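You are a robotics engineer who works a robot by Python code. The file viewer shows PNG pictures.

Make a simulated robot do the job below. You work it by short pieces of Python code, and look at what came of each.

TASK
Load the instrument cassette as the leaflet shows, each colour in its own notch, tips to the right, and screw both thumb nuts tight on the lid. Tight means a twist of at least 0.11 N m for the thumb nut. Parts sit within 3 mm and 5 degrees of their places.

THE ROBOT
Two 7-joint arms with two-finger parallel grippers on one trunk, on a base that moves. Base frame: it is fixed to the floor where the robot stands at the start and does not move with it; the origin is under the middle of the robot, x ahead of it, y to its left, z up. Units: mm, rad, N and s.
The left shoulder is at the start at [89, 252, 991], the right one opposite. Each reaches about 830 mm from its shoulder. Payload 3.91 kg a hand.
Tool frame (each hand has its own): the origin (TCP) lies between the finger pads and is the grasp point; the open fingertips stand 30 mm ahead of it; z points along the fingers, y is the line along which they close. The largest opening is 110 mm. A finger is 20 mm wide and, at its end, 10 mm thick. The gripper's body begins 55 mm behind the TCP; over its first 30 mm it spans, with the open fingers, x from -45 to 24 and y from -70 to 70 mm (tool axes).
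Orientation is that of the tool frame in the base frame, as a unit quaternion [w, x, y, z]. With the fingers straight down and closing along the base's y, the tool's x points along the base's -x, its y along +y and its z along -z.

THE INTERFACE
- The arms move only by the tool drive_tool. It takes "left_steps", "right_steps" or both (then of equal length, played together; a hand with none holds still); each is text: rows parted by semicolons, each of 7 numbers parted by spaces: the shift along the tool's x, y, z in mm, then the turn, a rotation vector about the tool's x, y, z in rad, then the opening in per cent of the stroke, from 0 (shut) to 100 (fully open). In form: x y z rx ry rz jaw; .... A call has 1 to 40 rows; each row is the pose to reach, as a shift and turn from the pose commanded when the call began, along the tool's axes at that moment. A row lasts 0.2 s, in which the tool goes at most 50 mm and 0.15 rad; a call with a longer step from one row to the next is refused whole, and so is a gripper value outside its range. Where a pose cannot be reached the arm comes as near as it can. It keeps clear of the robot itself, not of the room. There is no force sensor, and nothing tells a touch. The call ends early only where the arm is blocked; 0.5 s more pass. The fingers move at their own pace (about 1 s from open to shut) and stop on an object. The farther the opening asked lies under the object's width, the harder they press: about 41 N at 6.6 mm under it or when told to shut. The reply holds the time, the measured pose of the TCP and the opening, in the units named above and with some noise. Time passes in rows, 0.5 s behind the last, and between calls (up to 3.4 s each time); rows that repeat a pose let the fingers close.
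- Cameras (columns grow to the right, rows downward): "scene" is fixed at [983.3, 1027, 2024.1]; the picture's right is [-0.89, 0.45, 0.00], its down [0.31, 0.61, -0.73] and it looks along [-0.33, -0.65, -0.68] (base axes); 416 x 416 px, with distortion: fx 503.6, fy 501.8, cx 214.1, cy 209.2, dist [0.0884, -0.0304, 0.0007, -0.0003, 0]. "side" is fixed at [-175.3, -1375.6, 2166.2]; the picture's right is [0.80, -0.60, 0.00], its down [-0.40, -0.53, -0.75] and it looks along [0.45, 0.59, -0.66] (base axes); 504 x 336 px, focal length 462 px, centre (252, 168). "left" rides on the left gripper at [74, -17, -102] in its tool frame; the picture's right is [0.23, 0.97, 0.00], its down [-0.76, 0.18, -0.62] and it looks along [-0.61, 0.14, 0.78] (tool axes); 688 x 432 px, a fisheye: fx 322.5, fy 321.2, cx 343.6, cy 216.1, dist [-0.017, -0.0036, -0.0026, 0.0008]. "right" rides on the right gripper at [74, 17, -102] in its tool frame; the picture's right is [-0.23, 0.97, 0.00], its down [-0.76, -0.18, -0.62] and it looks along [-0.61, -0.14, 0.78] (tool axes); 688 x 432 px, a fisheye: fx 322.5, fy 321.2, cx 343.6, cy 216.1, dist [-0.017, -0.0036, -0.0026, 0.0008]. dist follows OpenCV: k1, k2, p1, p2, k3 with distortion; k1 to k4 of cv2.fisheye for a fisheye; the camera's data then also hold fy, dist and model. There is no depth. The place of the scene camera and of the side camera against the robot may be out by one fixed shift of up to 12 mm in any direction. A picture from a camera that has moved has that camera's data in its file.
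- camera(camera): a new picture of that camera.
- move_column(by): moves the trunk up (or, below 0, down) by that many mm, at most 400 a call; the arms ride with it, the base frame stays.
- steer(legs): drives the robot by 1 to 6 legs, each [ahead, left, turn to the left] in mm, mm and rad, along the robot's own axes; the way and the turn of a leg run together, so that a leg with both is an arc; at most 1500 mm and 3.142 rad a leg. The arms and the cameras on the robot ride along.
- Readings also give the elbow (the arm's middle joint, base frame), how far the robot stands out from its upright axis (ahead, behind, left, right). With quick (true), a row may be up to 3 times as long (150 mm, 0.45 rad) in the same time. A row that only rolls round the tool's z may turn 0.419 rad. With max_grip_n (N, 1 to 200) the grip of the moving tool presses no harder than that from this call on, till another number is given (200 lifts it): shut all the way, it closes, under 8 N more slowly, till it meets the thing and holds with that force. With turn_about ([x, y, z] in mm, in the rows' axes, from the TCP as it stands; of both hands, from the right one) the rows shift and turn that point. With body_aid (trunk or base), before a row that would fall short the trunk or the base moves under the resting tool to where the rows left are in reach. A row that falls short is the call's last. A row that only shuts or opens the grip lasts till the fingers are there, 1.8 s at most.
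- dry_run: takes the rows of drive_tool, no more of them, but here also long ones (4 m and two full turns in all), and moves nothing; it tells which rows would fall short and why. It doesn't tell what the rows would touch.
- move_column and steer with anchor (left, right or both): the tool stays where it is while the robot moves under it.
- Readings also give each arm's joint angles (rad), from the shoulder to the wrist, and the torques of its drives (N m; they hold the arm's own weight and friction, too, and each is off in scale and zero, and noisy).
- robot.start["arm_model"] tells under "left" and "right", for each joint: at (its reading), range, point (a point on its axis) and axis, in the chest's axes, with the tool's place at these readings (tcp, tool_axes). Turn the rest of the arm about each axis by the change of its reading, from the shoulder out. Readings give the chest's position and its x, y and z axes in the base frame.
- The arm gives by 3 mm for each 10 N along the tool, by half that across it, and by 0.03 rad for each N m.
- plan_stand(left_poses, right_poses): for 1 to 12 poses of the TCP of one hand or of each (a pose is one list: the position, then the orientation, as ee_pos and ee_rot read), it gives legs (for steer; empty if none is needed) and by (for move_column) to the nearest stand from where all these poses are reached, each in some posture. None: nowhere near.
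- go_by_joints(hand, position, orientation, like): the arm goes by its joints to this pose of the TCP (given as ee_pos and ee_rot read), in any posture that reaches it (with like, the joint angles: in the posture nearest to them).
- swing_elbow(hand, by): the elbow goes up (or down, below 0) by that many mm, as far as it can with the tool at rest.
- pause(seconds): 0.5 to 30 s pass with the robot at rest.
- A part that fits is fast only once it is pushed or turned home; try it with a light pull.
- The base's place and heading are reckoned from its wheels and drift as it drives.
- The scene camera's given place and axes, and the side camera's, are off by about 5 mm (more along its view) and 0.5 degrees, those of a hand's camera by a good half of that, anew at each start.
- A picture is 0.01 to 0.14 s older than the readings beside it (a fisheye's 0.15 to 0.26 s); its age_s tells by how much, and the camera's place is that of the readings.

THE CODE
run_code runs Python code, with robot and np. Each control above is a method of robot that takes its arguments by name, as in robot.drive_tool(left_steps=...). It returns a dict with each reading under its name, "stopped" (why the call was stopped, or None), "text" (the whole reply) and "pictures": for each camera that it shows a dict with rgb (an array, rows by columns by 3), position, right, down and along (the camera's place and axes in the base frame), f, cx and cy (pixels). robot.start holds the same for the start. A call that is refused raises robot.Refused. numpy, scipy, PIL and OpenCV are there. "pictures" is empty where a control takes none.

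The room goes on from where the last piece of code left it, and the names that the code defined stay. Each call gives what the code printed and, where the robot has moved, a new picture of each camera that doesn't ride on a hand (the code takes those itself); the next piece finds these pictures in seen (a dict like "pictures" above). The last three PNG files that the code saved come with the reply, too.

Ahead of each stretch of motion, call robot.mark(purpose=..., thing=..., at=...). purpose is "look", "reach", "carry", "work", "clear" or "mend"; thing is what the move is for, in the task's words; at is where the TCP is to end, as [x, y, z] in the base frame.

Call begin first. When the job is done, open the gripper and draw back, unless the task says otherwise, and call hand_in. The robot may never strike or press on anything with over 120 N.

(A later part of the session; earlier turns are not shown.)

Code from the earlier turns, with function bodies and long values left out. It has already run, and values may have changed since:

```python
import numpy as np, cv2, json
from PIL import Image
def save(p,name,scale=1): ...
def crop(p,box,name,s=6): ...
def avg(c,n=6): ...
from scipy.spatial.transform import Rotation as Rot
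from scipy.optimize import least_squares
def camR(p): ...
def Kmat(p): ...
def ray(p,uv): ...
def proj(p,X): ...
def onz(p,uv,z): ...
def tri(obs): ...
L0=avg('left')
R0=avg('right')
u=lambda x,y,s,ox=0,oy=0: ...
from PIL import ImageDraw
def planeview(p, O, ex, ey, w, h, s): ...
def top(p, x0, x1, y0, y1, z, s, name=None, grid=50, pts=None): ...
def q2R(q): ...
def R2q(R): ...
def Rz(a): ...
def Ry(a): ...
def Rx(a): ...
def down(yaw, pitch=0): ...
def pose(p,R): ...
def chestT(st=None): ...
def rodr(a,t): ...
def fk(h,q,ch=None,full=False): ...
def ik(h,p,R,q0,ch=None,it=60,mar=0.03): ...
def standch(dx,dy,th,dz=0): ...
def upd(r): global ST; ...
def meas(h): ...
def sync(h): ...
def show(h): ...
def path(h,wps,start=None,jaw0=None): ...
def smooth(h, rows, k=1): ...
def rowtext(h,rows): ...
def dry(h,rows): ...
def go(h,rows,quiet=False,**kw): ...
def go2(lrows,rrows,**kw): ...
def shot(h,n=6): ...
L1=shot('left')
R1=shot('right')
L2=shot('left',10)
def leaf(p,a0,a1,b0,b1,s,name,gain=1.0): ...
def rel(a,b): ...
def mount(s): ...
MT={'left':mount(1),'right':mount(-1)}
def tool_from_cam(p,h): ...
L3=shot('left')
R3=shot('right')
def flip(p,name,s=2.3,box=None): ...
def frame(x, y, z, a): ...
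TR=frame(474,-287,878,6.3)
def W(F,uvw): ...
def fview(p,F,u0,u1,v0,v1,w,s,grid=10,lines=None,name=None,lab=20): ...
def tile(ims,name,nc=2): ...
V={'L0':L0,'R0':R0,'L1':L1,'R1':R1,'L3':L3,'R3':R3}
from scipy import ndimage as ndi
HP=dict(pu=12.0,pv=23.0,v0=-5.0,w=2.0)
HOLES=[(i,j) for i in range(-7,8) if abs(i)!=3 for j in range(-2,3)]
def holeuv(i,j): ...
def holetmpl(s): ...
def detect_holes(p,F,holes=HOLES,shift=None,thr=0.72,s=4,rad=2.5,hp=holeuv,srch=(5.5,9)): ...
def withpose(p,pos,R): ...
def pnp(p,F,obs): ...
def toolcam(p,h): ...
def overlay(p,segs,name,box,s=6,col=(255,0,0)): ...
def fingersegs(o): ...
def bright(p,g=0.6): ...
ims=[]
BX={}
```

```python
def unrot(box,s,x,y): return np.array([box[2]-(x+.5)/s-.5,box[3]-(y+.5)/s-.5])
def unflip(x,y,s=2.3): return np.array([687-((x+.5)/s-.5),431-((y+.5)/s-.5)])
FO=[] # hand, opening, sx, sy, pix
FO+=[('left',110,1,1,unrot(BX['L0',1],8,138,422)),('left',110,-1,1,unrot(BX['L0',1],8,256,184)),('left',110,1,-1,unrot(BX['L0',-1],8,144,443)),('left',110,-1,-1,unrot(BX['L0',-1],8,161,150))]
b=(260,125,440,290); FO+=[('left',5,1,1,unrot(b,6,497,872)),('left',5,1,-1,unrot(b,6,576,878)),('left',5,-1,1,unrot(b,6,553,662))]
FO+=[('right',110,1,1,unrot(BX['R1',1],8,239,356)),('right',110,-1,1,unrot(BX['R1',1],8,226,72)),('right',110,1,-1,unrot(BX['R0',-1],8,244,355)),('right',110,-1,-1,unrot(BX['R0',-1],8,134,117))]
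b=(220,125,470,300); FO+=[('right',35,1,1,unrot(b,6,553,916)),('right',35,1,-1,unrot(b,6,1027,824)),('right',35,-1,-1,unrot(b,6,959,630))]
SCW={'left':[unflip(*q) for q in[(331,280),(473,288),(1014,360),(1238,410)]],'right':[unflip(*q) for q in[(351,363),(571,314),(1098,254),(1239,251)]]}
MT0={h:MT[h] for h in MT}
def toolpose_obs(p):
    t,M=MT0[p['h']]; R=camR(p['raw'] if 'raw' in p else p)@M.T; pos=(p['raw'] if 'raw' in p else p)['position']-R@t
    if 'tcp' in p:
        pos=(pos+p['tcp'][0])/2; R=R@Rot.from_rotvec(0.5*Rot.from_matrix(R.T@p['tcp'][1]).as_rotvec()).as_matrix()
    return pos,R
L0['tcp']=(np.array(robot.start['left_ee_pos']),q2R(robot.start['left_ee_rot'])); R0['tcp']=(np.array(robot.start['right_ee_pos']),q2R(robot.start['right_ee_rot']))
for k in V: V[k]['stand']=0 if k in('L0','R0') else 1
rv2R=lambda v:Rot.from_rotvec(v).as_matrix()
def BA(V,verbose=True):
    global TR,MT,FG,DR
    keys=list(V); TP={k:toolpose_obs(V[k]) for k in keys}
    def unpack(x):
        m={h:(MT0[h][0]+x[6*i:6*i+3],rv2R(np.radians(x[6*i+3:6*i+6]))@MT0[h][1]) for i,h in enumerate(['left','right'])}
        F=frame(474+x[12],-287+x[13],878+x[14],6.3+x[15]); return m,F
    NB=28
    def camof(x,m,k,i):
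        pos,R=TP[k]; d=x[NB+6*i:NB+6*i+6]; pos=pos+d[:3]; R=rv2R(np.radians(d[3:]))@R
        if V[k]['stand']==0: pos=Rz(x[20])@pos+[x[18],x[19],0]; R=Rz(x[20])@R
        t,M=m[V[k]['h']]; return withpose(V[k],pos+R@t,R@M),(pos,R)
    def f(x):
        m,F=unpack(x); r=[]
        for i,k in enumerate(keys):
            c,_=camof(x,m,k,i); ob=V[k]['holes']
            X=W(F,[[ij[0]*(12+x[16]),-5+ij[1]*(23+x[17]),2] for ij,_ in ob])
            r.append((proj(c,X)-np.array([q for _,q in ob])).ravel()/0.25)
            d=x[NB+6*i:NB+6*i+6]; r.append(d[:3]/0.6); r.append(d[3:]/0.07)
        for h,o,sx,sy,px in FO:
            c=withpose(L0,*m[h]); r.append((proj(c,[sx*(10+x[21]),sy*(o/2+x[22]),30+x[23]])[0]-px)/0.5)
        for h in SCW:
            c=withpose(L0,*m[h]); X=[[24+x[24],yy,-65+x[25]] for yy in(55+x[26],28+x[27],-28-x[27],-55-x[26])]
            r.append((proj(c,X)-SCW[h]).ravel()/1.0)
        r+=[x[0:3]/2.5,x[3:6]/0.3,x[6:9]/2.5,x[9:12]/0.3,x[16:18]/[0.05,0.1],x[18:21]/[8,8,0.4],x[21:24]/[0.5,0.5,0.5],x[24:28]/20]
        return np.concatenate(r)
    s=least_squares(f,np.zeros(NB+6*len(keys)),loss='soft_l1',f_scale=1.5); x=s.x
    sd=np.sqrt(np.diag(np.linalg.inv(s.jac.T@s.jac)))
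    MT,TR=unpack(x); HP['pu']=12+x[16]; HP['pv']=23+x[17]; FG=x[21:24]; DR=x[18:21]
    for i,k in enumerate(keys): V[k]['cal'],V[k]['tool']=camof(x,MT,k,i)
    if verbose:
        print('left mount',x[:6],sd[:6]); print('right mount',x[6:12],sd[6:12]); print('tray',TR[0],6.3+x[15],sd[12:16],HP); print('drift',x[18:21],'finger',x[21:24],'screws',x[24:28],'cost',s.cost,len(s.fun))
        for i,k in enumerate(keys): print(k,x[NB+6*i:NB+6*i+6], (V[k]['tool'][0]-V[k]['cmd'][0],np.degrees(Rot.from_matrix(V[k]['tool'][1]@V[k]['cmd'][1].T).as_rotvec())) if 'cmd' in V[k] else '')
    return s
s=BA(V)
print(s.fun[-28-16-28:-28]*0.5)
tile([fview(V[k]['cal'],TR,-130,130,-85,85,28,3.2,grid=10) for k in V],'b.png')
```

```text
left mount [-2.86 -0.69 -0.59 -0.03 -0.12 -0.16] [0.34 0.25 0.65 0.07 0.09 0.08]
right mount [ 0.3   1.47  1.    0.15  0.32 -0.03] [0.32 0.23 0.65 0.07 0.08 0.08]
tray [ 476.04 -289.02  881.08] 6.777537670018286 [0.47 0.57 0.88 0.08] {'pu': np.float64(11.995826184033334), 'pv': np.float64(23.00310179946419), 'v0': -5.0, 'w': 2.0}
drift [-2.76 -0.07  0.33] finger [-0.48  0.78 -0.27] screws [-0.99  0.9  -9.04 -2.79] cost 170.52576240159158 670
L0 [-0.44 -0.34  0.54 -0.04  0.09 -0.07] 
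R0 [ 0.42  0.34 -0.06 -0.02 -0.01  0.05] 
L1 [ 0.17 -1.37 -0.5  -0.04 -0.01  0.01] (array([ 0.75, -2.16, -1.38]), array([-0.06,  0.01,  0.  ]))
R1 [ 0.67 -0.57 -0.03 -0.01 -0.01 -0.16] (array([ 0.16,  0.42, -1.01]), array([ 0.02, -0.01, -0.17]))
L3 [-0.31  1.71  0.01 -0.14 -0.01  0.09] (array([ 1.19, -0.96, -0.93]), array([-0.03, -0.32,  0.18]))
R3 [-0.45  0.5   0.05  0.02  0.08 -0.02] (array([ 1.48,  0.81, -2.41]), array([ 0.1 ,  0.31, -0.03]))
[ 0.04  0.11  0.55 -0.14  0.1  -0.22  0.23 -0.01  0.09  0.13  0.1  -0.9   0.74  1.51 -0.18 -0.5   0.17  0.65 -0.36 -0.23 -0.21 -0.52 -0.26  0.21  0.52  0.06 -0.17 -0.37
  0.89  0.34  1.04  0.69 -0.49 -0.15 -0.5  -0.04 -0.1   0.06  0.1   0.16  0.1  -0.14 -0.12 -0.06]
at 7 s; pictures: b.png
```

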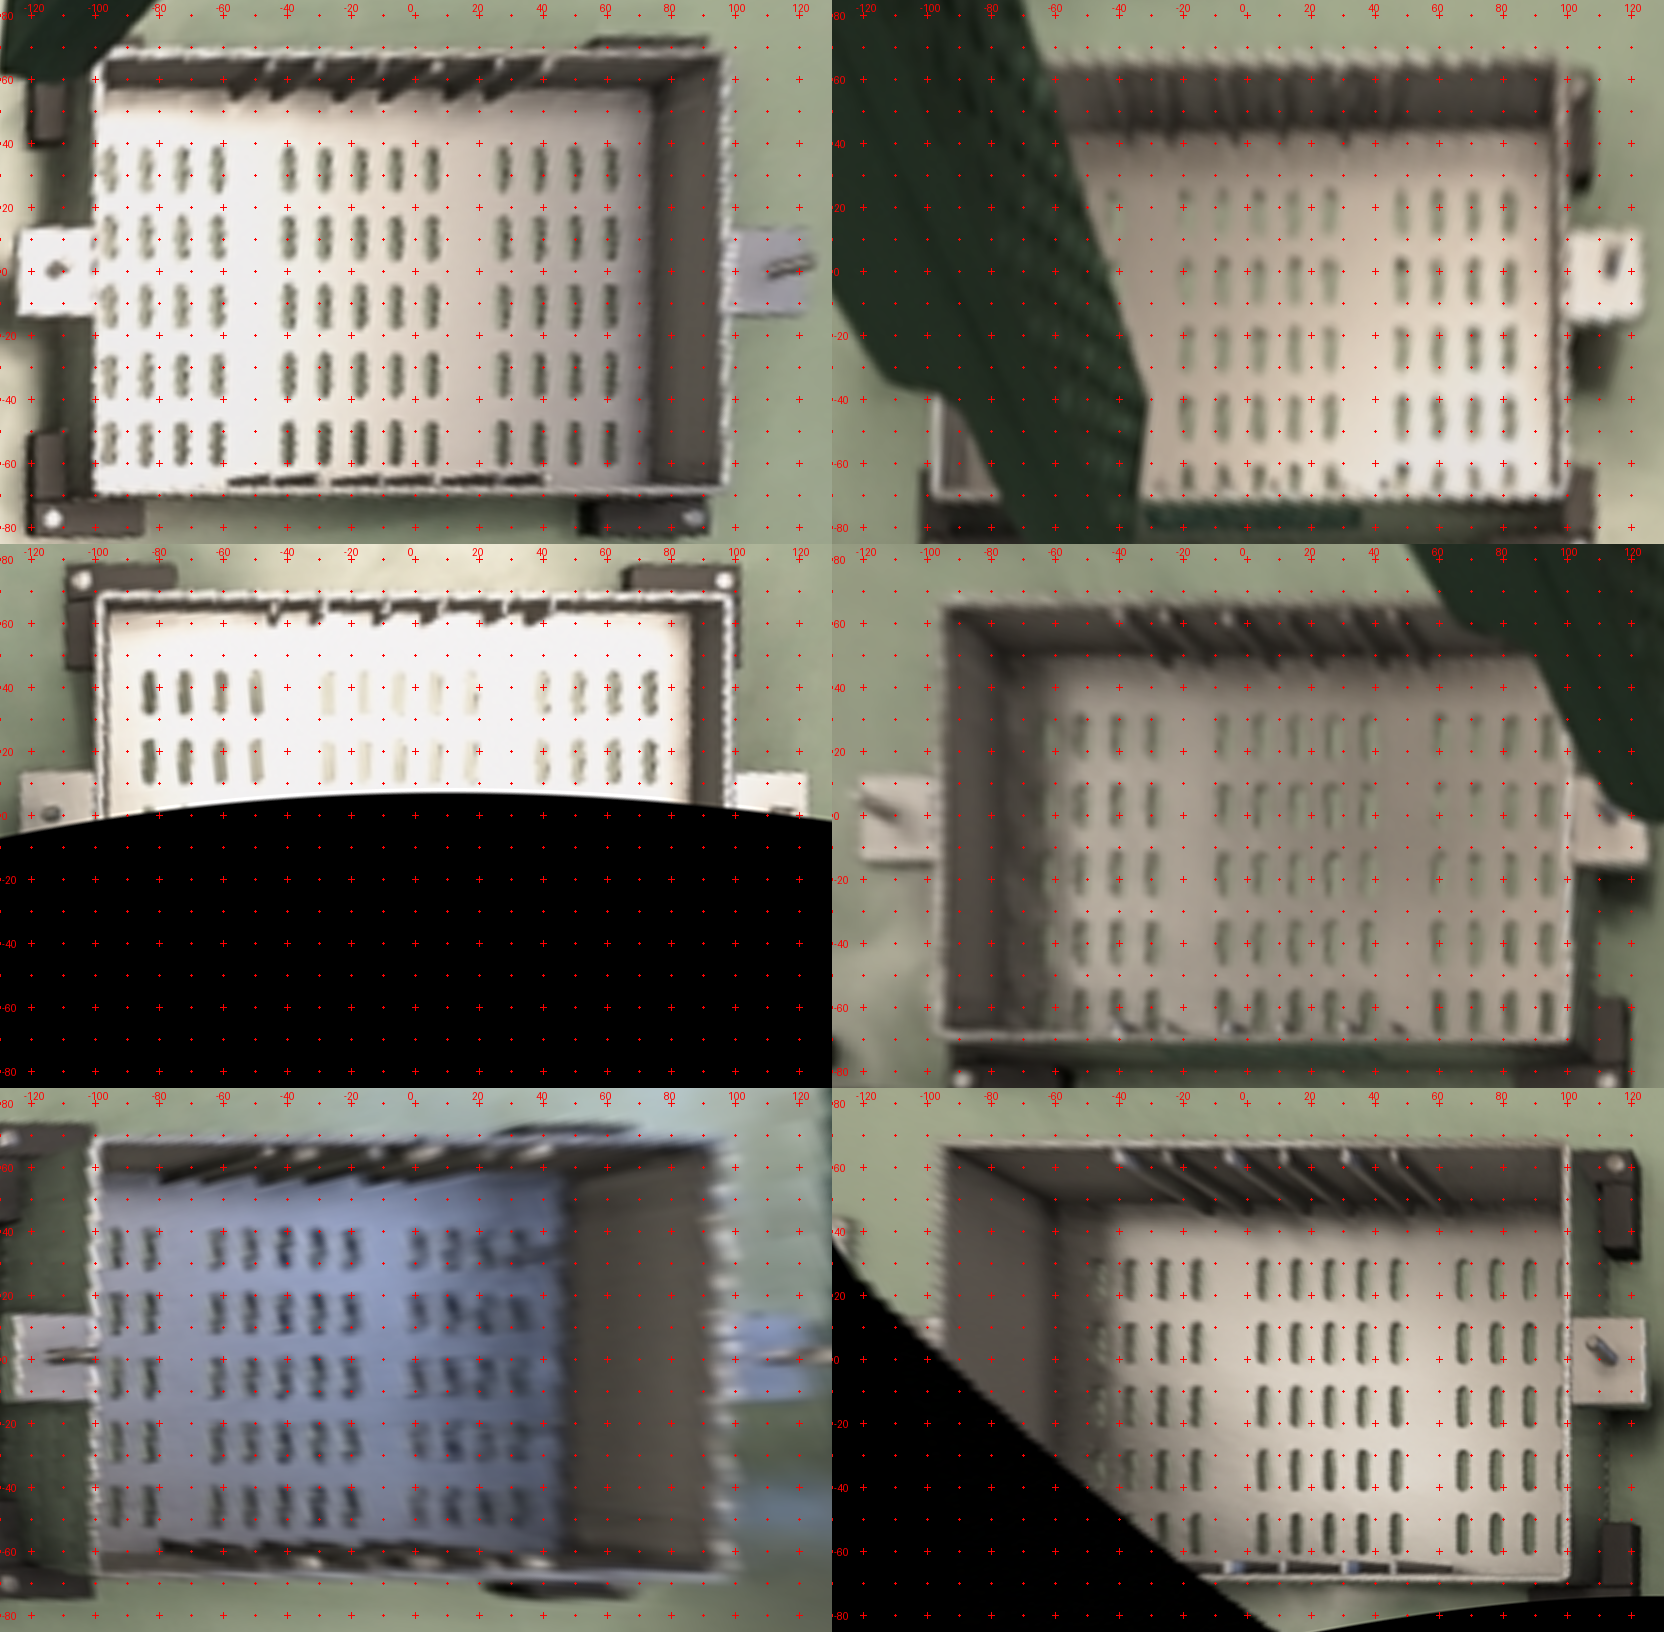

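```python
ims=[fview(V[k]['cal'],TR,-55,55,55,75,26,14,grid=5,lab=10) for k in['R3','L1','L0']]+[fview(V[k]['cal'],TR,-55,55,-75,-55,26,14,grid=5,lab=10) for k in['R3','L0']]
tile(ims,'a.png',1)
RK1=frame(535,-489,881,9.5); RK2=frame(596,-206,881,-74.5)
ims=[fview(V[k]['cal'],RK1,-22,22,-80,80,20,6.5,grid=5,lab=10) for k in['R3','R1','L1','L0','R0']]
tile(ims,'b.png',5)
def sideview(p,F,u,v0,v1,w0,w1,s,grid=5,lab=10):
    G=(W(F,[u,0,0]),np.array([F[1][:,1],F[1][:,2],F[1][:,0]]).T)
    return fview(p,G,v0,v1,w0,w1,0,s,grid=grid,lab=lab)
ims=[sideview(V['L3']['cal'],RK1,-5,-75,75,-8,30,10),sideview(V['L0']['cal'],RK1,-5,-75,75,-8,30,10),sideview(V['R3']['cal'],RK2,5,-75,75,-8,30,10)]
tile(ims,'c.png',1)
```

```text
at 7 s; pictures: a.png, b.png, c.png
```

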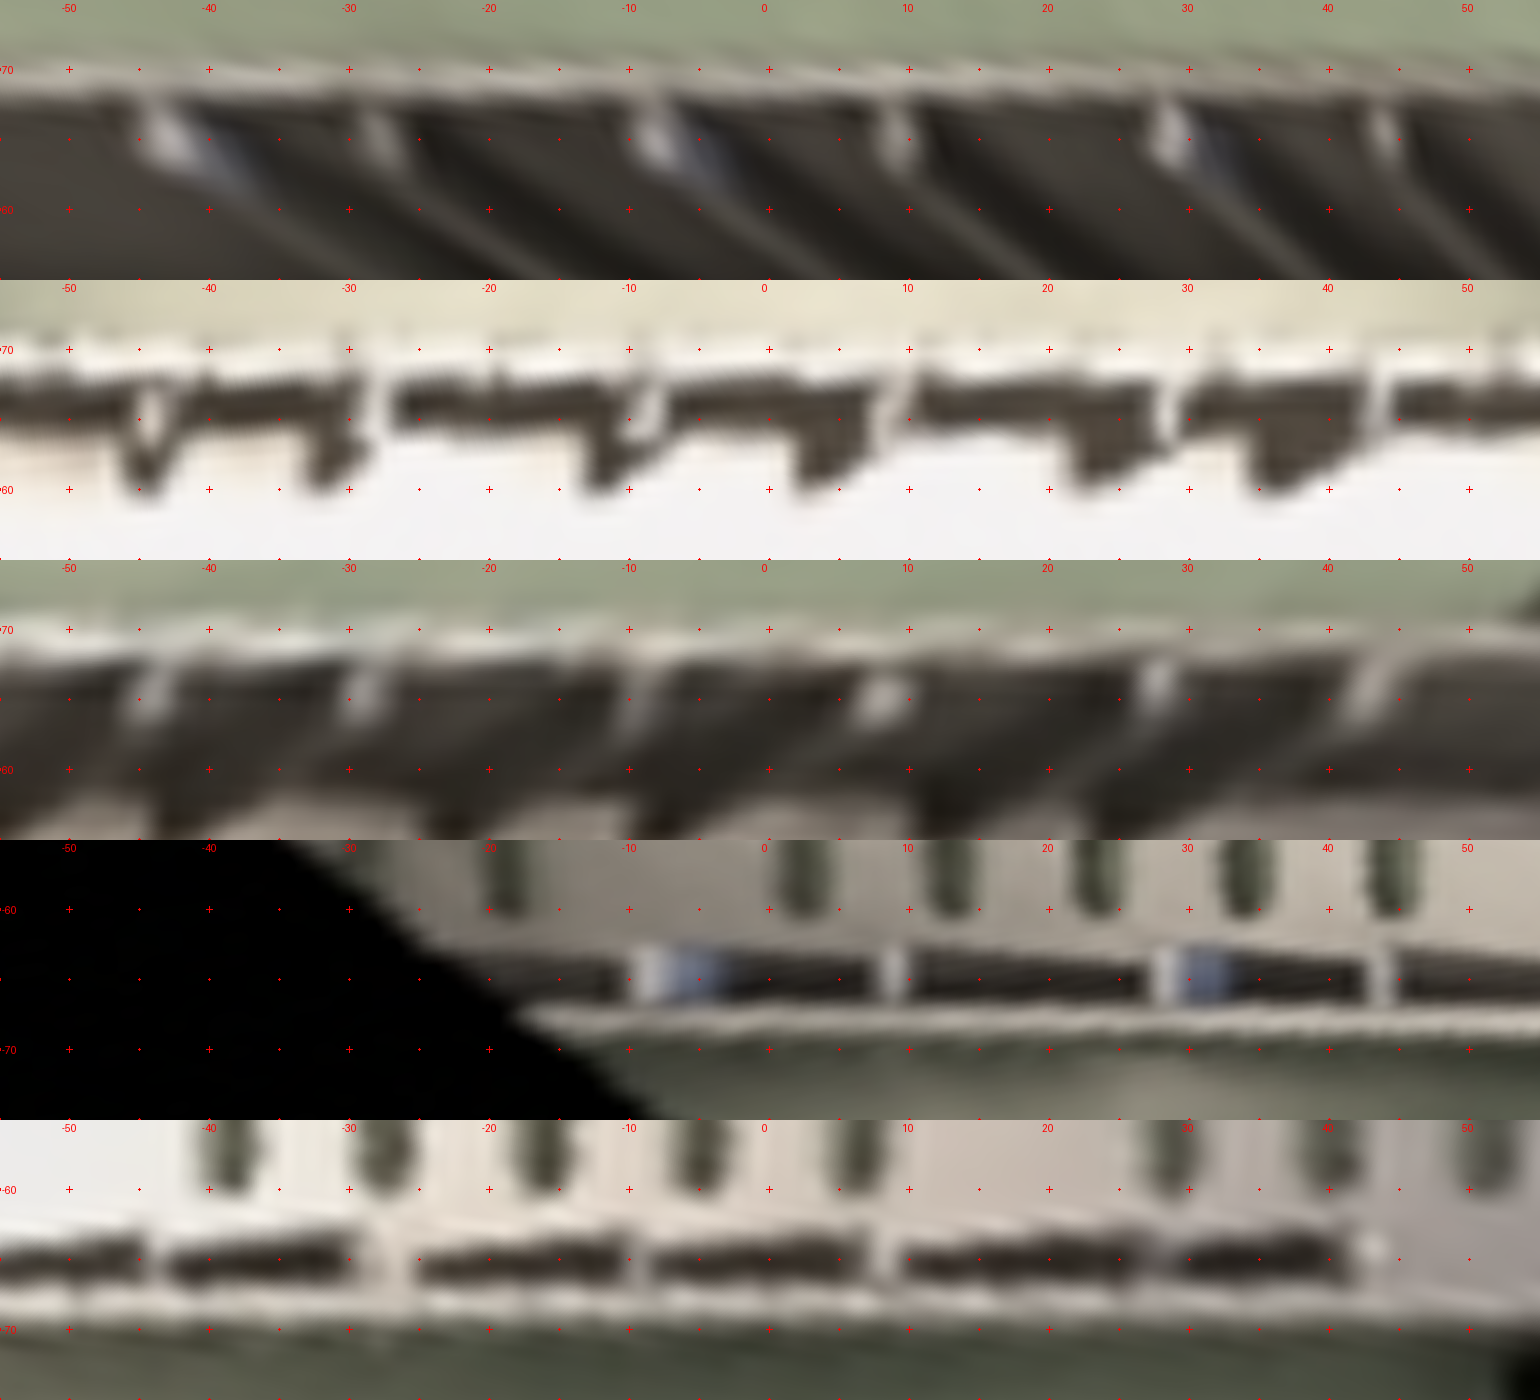

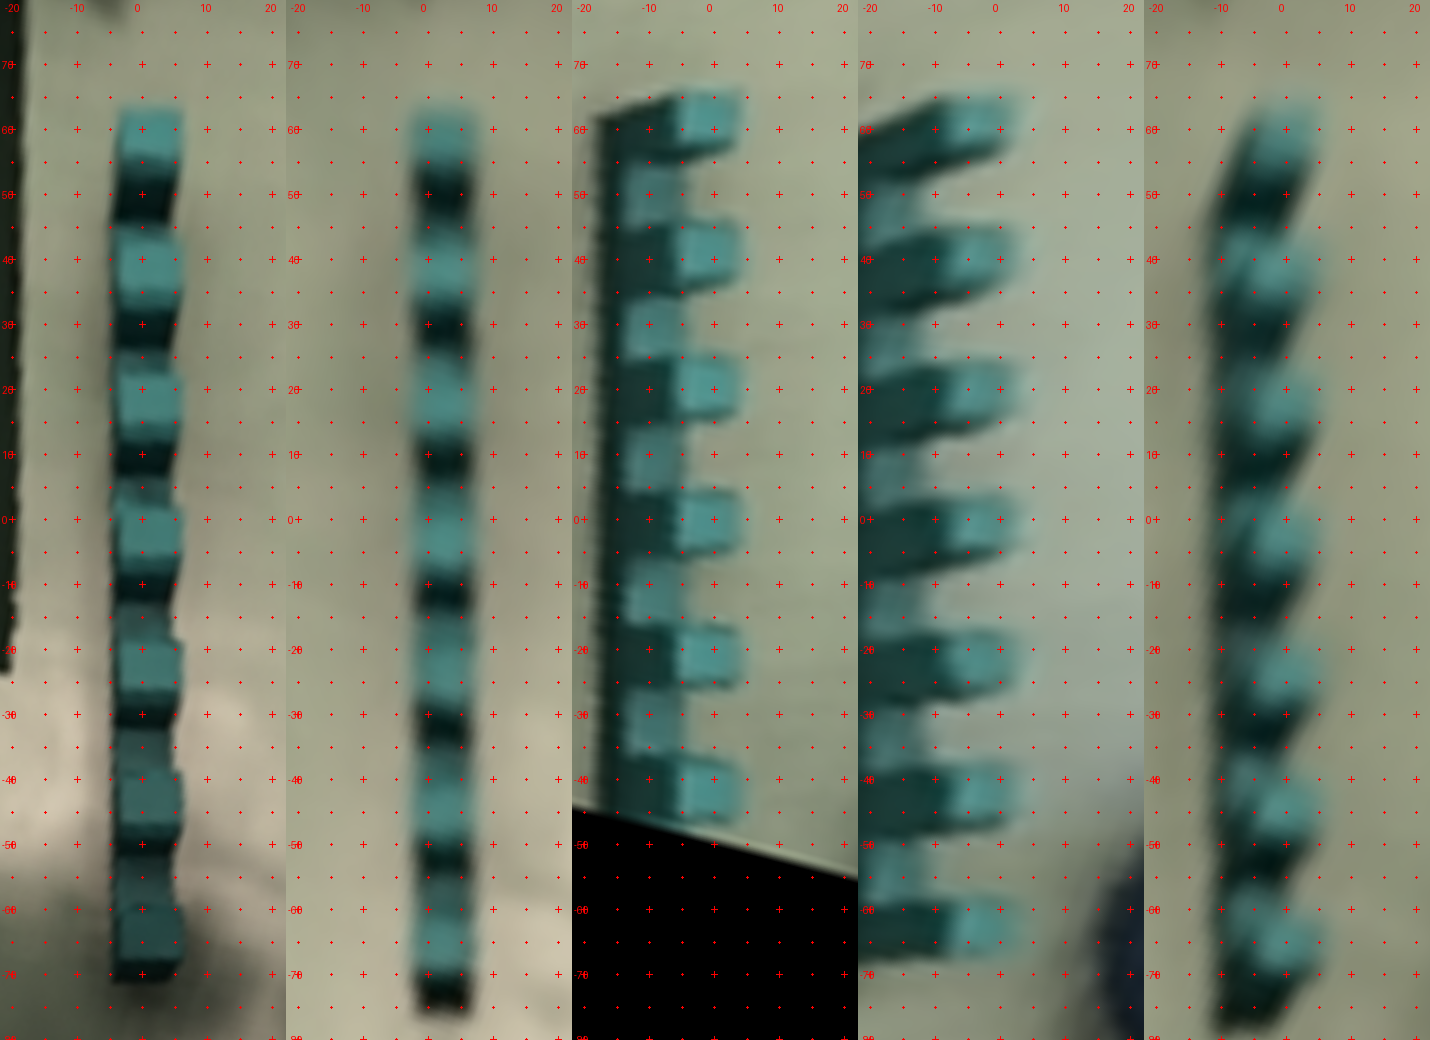

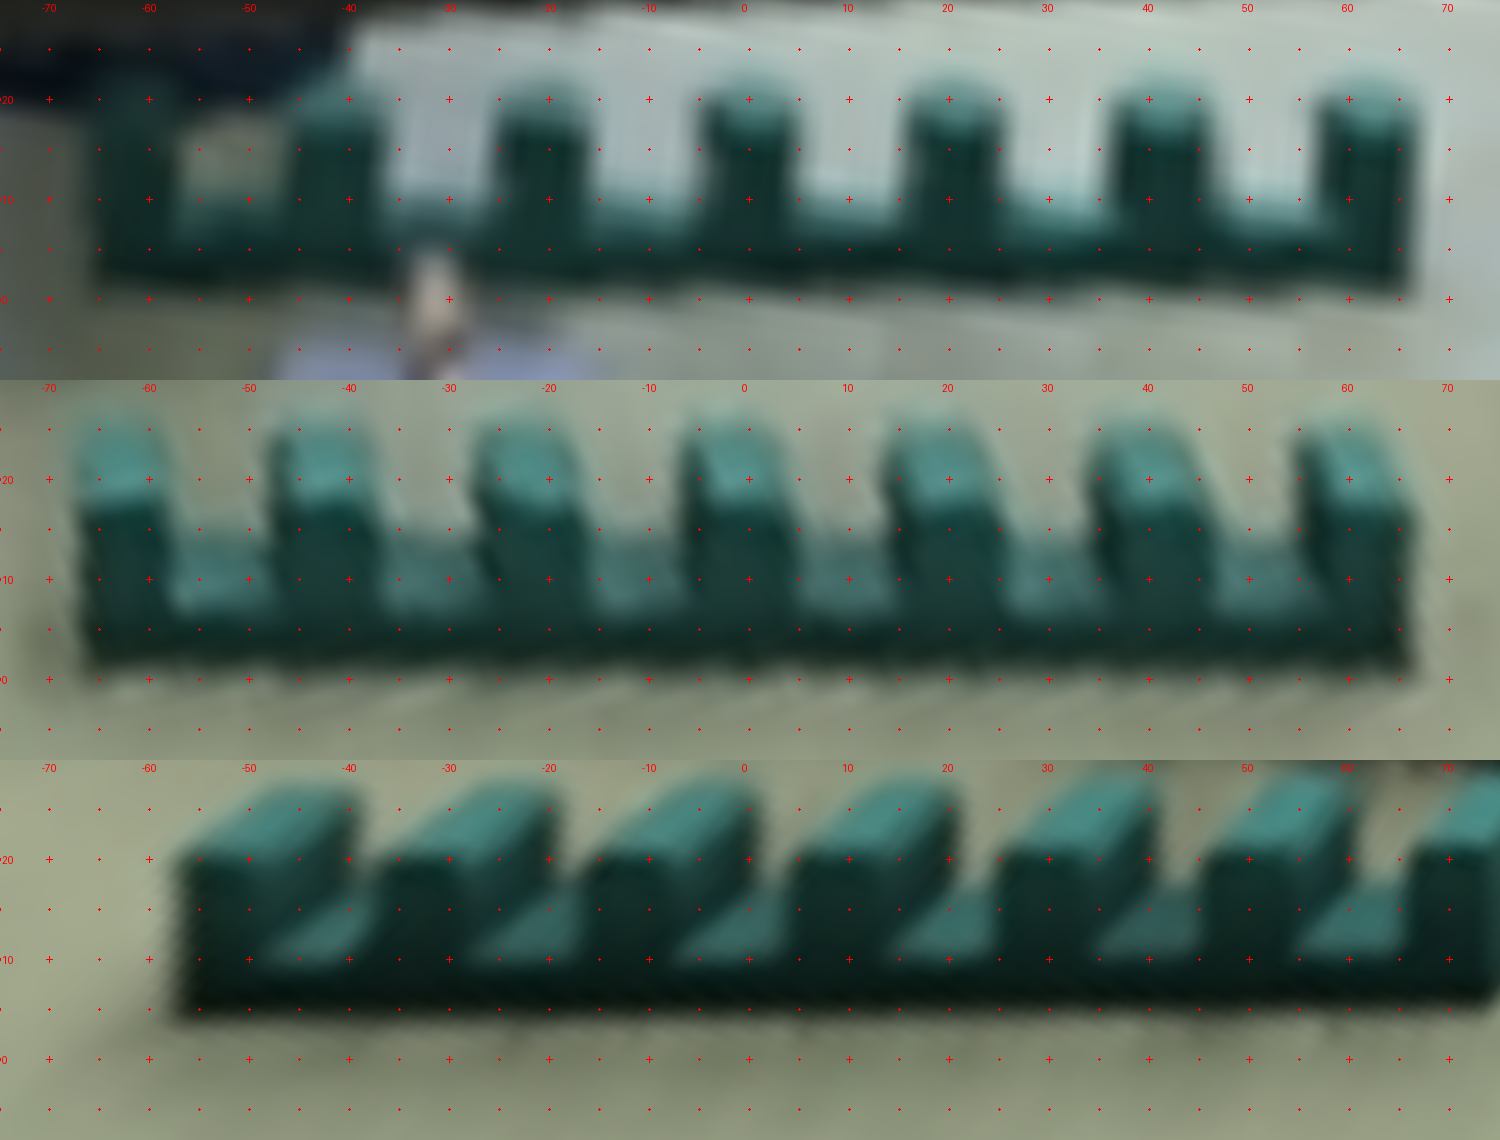

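```python
def box(u0,u1,v0,v1,w0,w1): return np.array([[u,v,w] for u in(u0,u1) for v in(v0,v1) for w in(w0,w1)],float)
from scipy.spatial import ConvexHull
def rack_parts(L=133,T=10,H=16.5,B=6,pitch=20.8,nw=10.6,ch=1.0):
    parts=[box(-T/2,T/2,-L/2,L/2,0,B)]
    for k in range(-3,4):
        a=max(k*pitch-(pitch-nw)/2,-L/2) if k>-3 else -L/2; b=k*pitch+(pitch-nw)/2 if k<3 else L/2
        a2=a+ch if k>-3 else a; b2=b-ch if k<3 else b
        parts.append(np.r_[box(-T/2,T/2,a,b,0,H-2*ch),box(-T/2,T/2,a2,b2,H-ch,H)])
    return parts
def silh(p,F,parts,bx,ss=4):
    m=np.zeros(((bx[3]-bx[1])*ss,(bx[2]-bx[0])*ss),np.uint8)
    for P_ in parts:
        # split long parts so that the fisheye's bending is kept
        ext=P_.max(0)-P_.min(0); ax=ext.argmax(); n=int(np.ceil(ext[ax]/12)) if (len(P_)==8 and ext[ax]>25) else 1
        for i in range(n):
            Q=P_.copy()
            if n>1:
                lo=P_[:,ax].min(); t=(P_[:,ax]-lo)/ext[ax]; Q[:,ax]=lo+ext[ax]*(i+t)/n
            uv=((proj(p,W(F,Q))-bx[:2]+.5)*ss-.5)*16
            cv2.fillConvexPoly(m,cv2.convexHull(np.round(uv).astype(np.int32)),255,cv2.LINE_8,4)
    m=m.astype(np.float32)/255
    m=0.5*(m+cv2.erode(m,np.array([[0,1,0],[1,1,1],[0,1,0]],np.uint8)))
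    return m
def outline(p,F,parts,name=None,s=6,pad=12,extra=None,bx=None):
    uv=proj(p,W(F,np.concatenate(parts)))
    if bx is None: bx=np.r_[np.maximum(uv.min(0)-pad,0),np.minimum(uv.max(0)+pad,p['rgb'].shape[1::-1])].astype(int)
    bx=np.array(bx); m=silh(p,F,parts,bx,s)>0.6
    a=np.array(Image.fromarray(bright(p,0.75)['rgb']).crop(tuple(bx)).resize((m.shape[1],m.shape[0]),Image.BICUBIC))
    e=m&~ndi.binary_erosion(m); a[e]=[255,0,0]
    im=Image.fromarray(a); d=ImageDraw.Draw(im)
    for sg in extra or []:
        sg=np.array(sg,float); pts=np.concatenate([np.linspace(sg[i],sg[i+1],8) for i in range(len(sg)-1)])
        d.line([tuple(x) for x in (proj(p,pts)-bx[:2]+.5)*s-.5],fill=(255,255,0))
    im=im.rotate(180)
    if name: im.save(name)
    return im
RK1=frame(535.2,-489.6,881.5,9.5)
def hcat(ims,name):
    o=Image.new('RGB',(sum(i.width for i in ims),max(i.height for i in ims))); x=0
    for i in ims: o.paste(i,(x,0)); x+=i.width
    o.save(name)
def vcat(ims,name):
    o=Image.new('RGB',(max(i.width for i in ims),sum(i.height for i in ims))); y=0
    for i in ims: o.paste(i,(0,y)); y+=i.height
    o.save(name)
hcat([outline(V[k]['cal'],RK1,rack_parts(),s=6) for k in['R3','R1','L1','L0']],'a.png')
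RK2=frame(597.5,-208.5,881.5,-74.5)
vcat([outline(V[k]['cal'],RK2,rack_parts(),s=7) for k in['R3','R1','L1']]+[outline(V['L3']['cal'],RK1,rack_parts(),s=9)],'b.png')
```

```text
at 7 s; pictures: a.png, b.png
```

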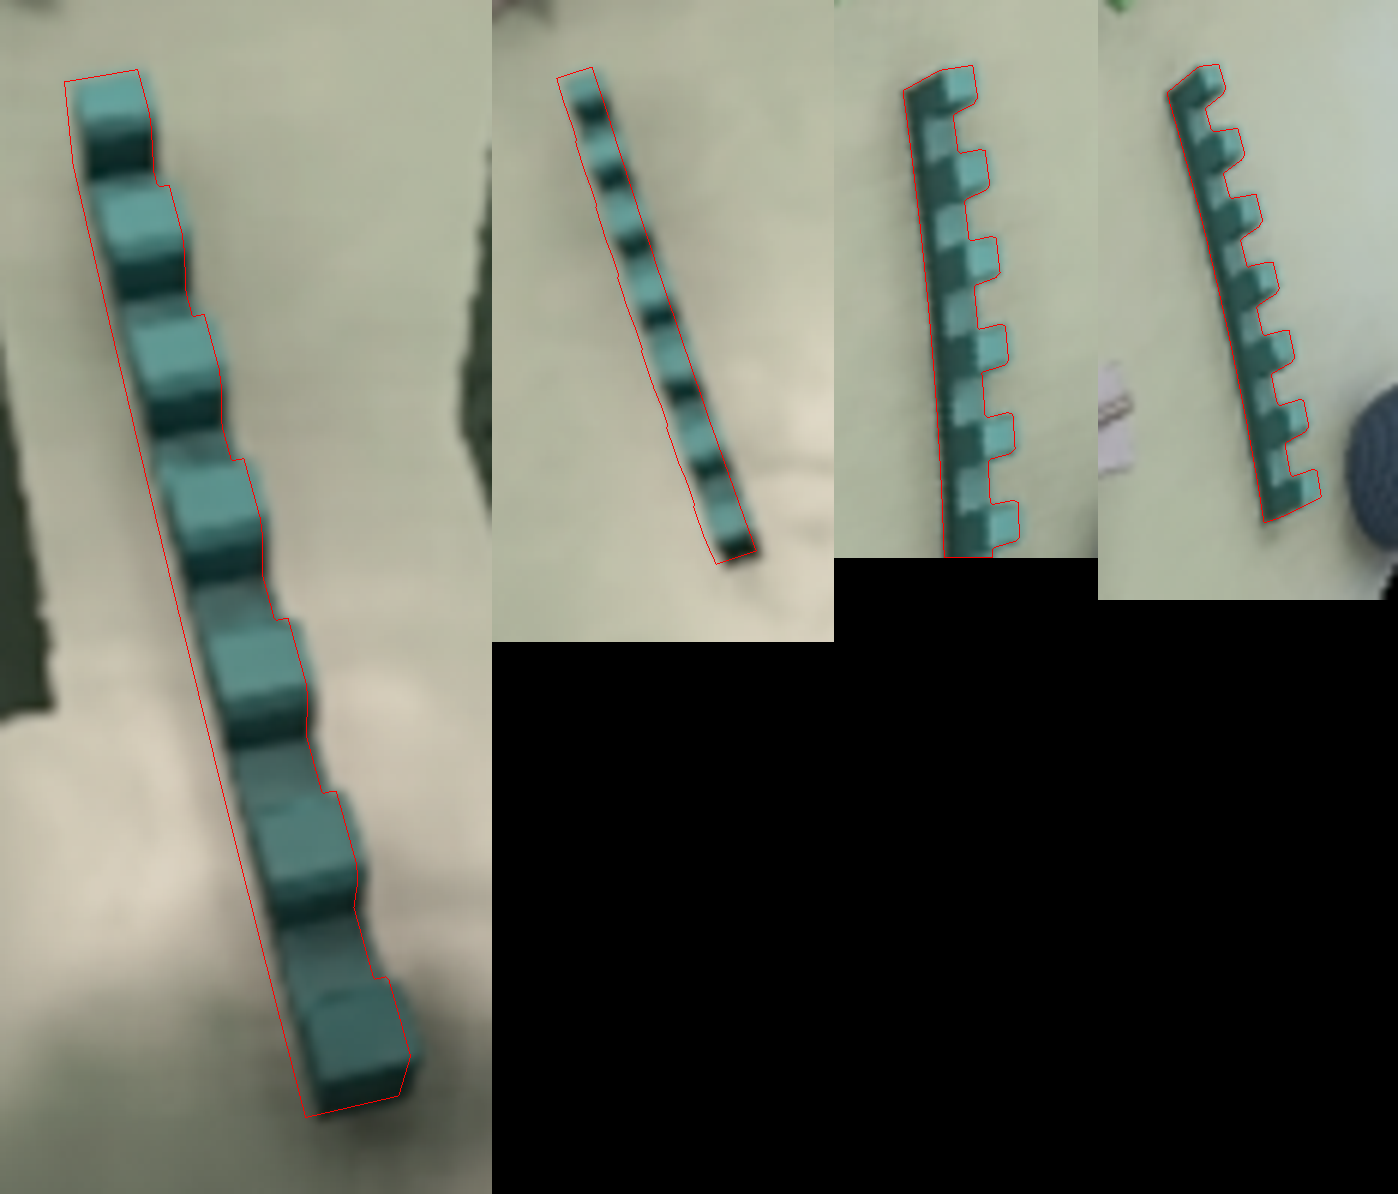

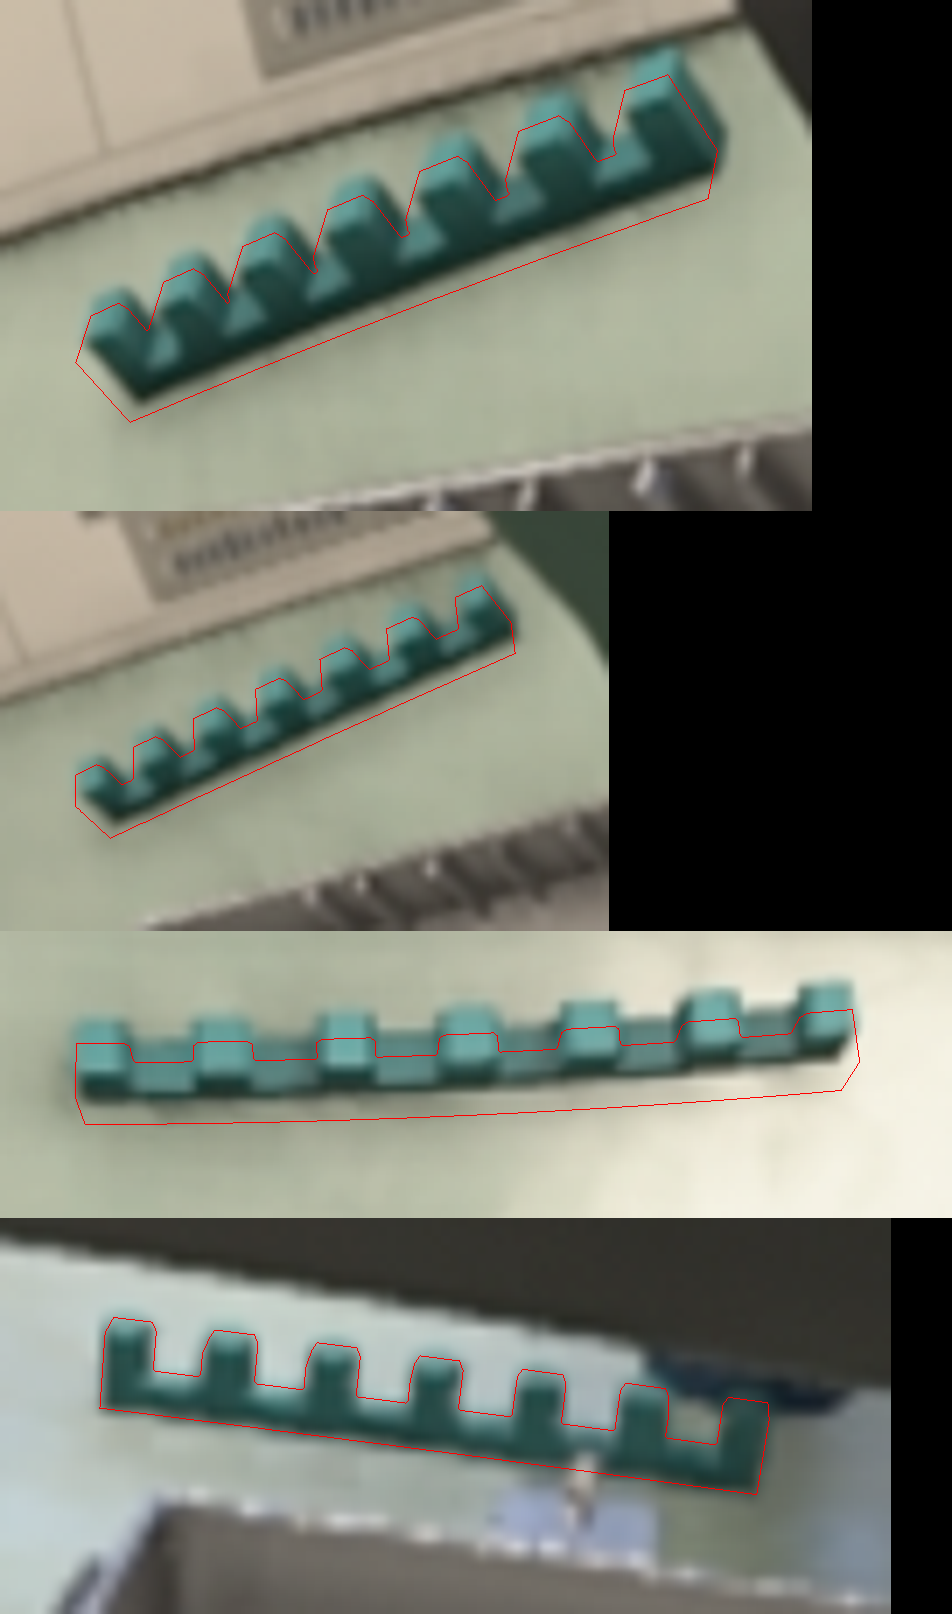

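```python
from scipy.optimize import minimize
def prep(p,F,parts,feat,pad=10,ss=4,sig=0.8):
    uv=proj(p,W(F,np.concatenate(parts)))
    bx=np.r_[np.maximum(uv.min(0)-pad,0),np.minimum(uv.max(0)+pad,p['rgb'].shape[1::-1])].astype(int)
    f=feat(p['rgb'].astype(np.float32))[bx[1]:bx[3],bx[0]:bx[2]]
    f=cv2.resize(f,None,fx=ss,fy=ss,interpolation=cv2.INTER_CUBIC)
    return bx,-ndi.gaussian_laplace(f,sig*ss)
def silfit(items,x0,step,feat,maxfev=900,sig=0.8,ss=4):
    # items: list of (p, fn) ; fn(x)->(F,parts); feat is high inside
    x0=np.array(x0,float); step=np.array(step,float)
    pre=[prep(p,*fn(x0),feat,sig=sig,ss=ss) for p,fn in items]
    def c(z):
        x=x0+z*step; return -sum(float((silh(p,*fn(x),bx,ss)*L_).sum()) for (p,fn),(bx,L_) in zip(items,pre))
    z=np.zeros(len(x0))
    for sc in(1,0.4):
        r=minimize(c,z,method='Nelder-Mead',options=dict(initial_simplex=np.r_[[z],z+np.eye(len(z))*sc],maxfev=maxfev,xatol=0.03,fatol=1e9)); z=r.x
    return x0+z*step
tealf=lambda a:-np.clip(a[...,0],70,255)
import time; t0=time.time()
f1=lambda x:(frame(x[0],x[1],x[6],x[2]),rack_parts(L=x[7],T=x[8],H=x[9],pitch=x[10],nw=x[11],B=x[12]))
f2=lambda x:(frame(x[3],x[4],x[6],x[5]),rack_parts(L=x[7],T=x[8],H=x[9],pitch=x[10],nw=x[11],B=x[12]))
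x=silfit([(V['R3']['cal'],f1),(V['L1']['cal'],f1),(V['L0']['cal'],f1),(V['R3']['cal'],f2),(V['L1']['cal'],f2)],[535.2,-490.4,9.5,601.3,-208,-74.3,881.5,133,9.5,16.5,20.8,10.6,6],[.5,.5,.3,.5,.5,.3,.5,.5,.4,.5,.1,.4,.5],tealf,maxfev=500)
print(x,time.time()-t0)
RKP=dict(L=x[7],T=x[8],H=x[9],pitch=x[10],nw=x[11],B=x[12]); RK1=f1(x)[0]; RK2=f2(x)[0]
hcat([outline(V[k]['cal'],RK1,rack_parts(**RKP),s=6) for k in['R3','R1','L1','L0']],'a.png')
vcat([outline(V[k]['cal'],RK2,rack_parts(**RKP),s=7) for k in['R3','R1','L1']]+[outline(V['L3']['cal'],RK1,rack_parts(**RKP),s=9)],'b.png')
```

```text
[ 535.27 -490.61    9.65  602.32 -207.3   -73.69  879.6   133.84   10.19   18.13   20.98   10.66    6.48] 7.927508115768433
at 7 s; pictures: a.png, b.png
```

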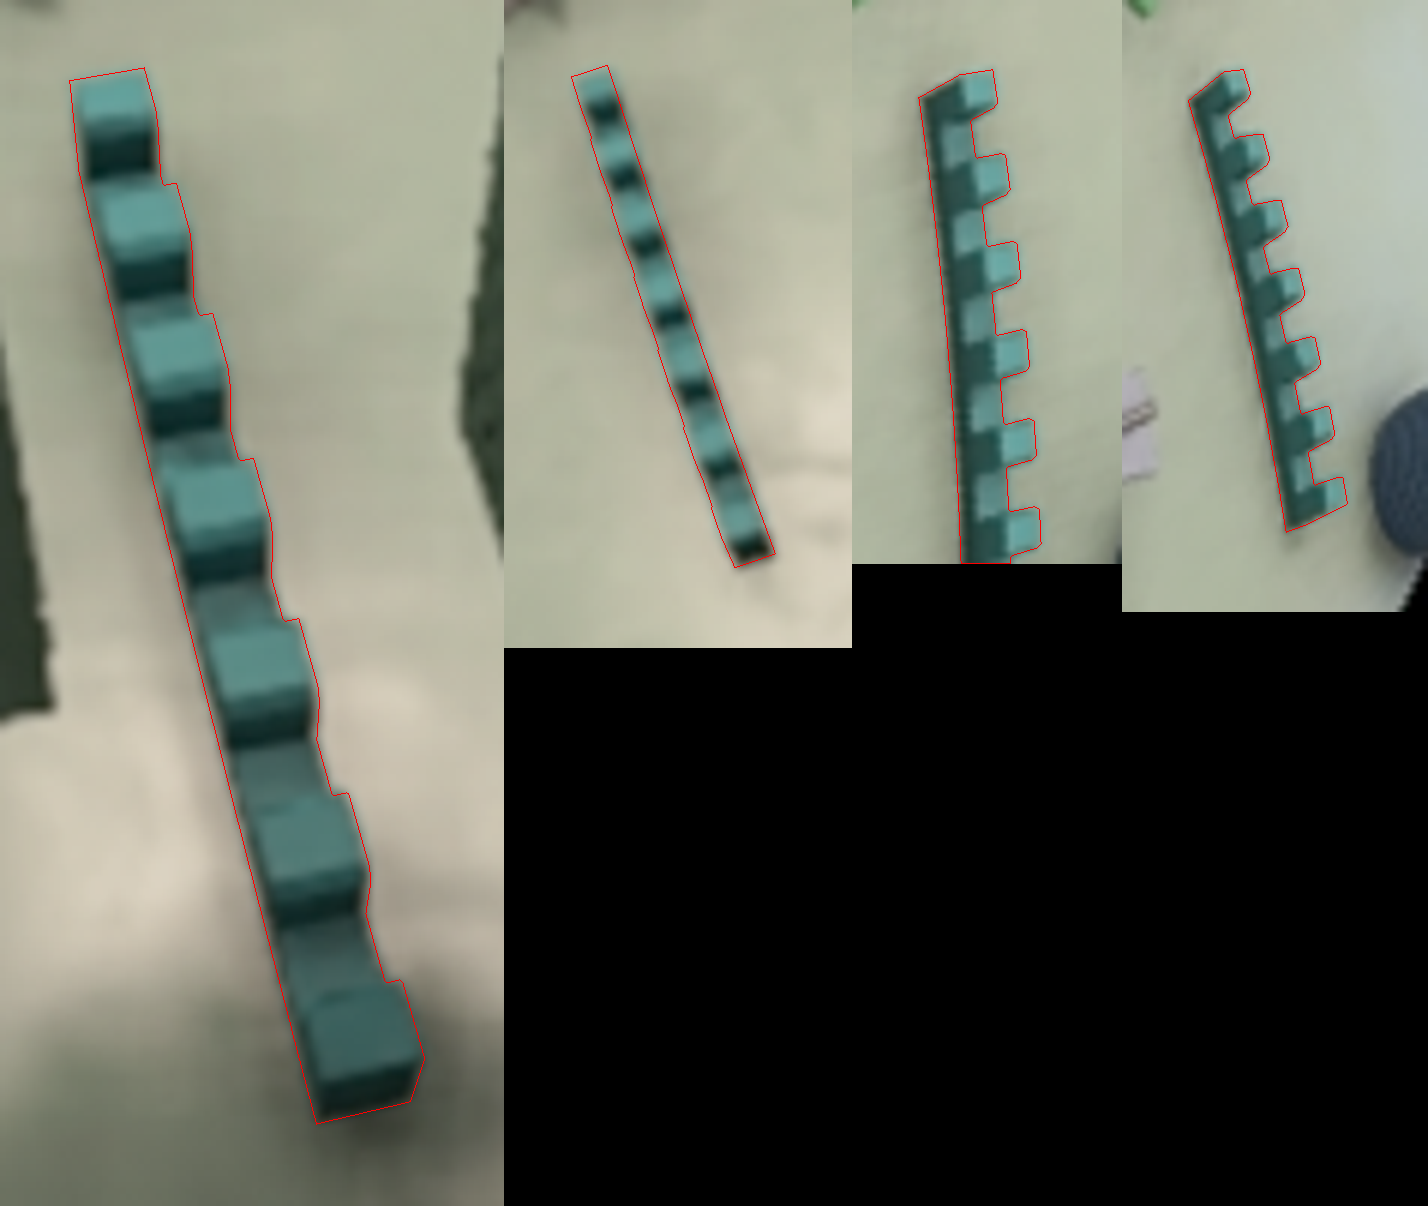

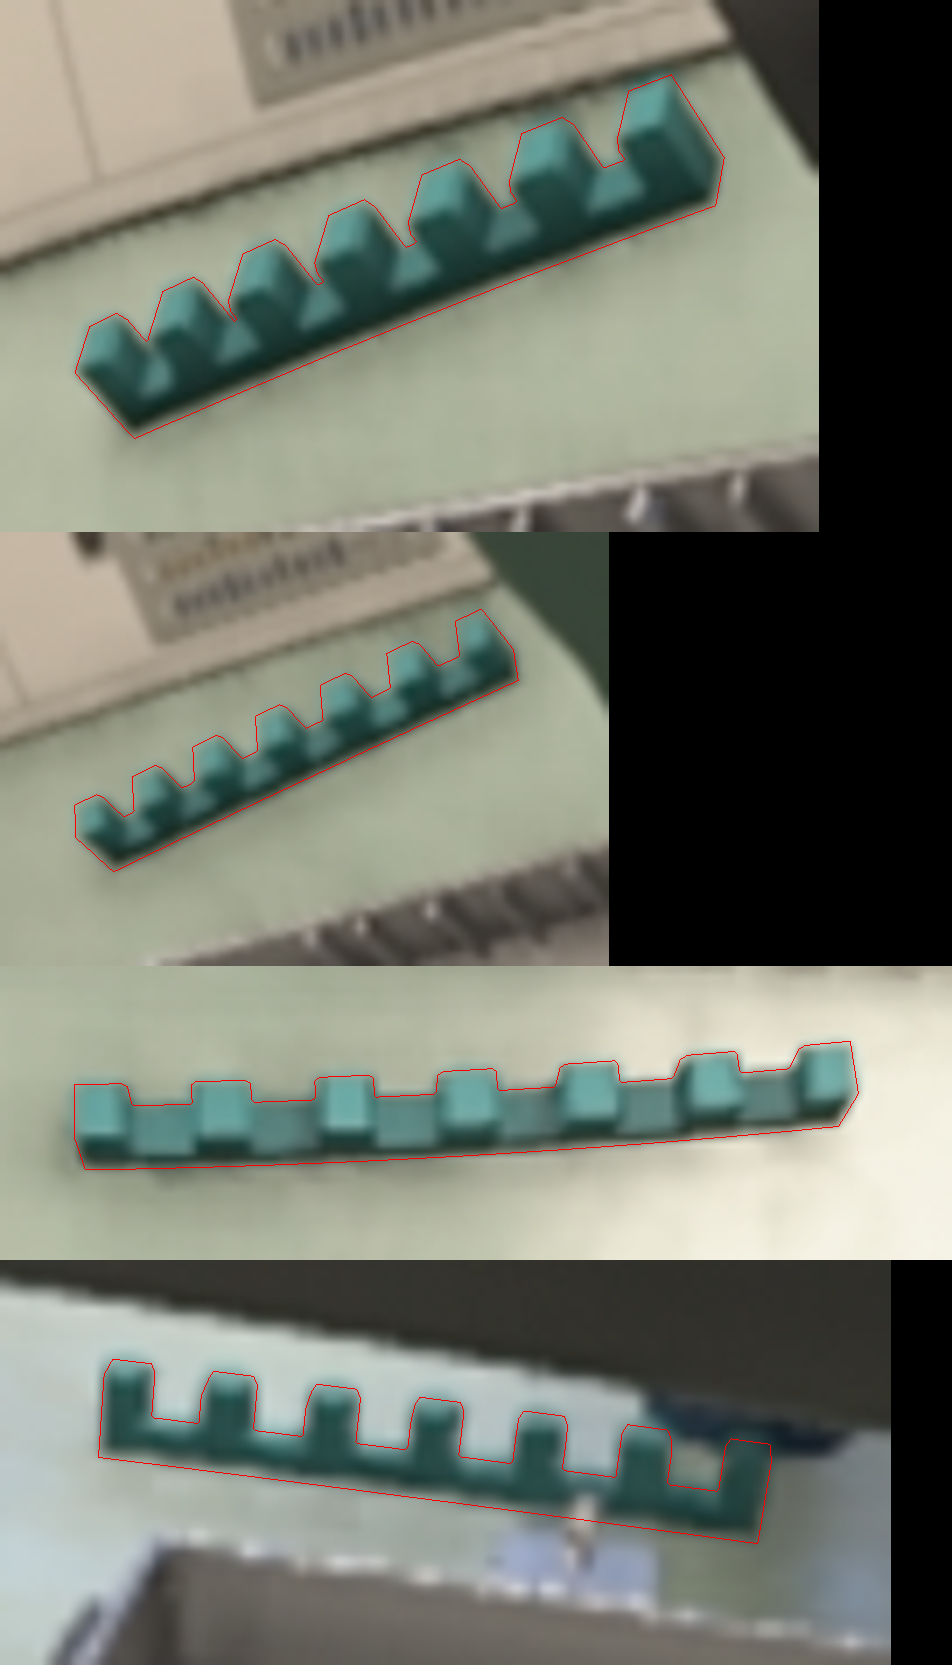

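```python
RKP=dict(L=133,T=9.4,H=17,pitch=21,nw=10.8,B=6)
HP['v0']=-5.0
OFF={'right':(np.array([1.3,0.6,-2.2]),np.radians([0.1,0.3,-0.03])),'left':(np.array([1.0,-1.2,-1.0]),np.radians([0,-0.2,0.1]))}
def aim(h,p,R,**k):
    d=dict(p=np.array(p,float)-OFF[h][0],R=rv2R(-OFF[h][1])@R); d.update(k); return d
TY=6.78
g=np.array([535.3,-490.6,914.0])
robot.mark(purpose='reach',thing='first rack',at=g.tolist())
rows=path('right',[aim('right',g+[-3,0,24],down(9.65),jaw=28,v=25),aim('right',g,down(9.65),v=12),dict(hold=0,n=1),dict(jaw=0,n=1)])
go('right',rows)
R4=shot('right'); flip(R4,'a.png')
```

```text
right t 9.5 pos [ 535.1 -491.3  916.4] err [ 1.1 -0.1  0.2] rot err deg [ 0.24 -0.03 -0.16] open 8.8 stopped None
   q [0.356, 2.293, 0.33, 2.147, 2.166, -1.189, 0.524] tau [10.55, 8.23, 6.38, -4.07, 0.02, -0.02, -0.08] elbow [296.7, -658.9, 1201.6] chest [185.7, -163.5, 1002.4]
at 10 s; pictures: scene, side, a.png
```

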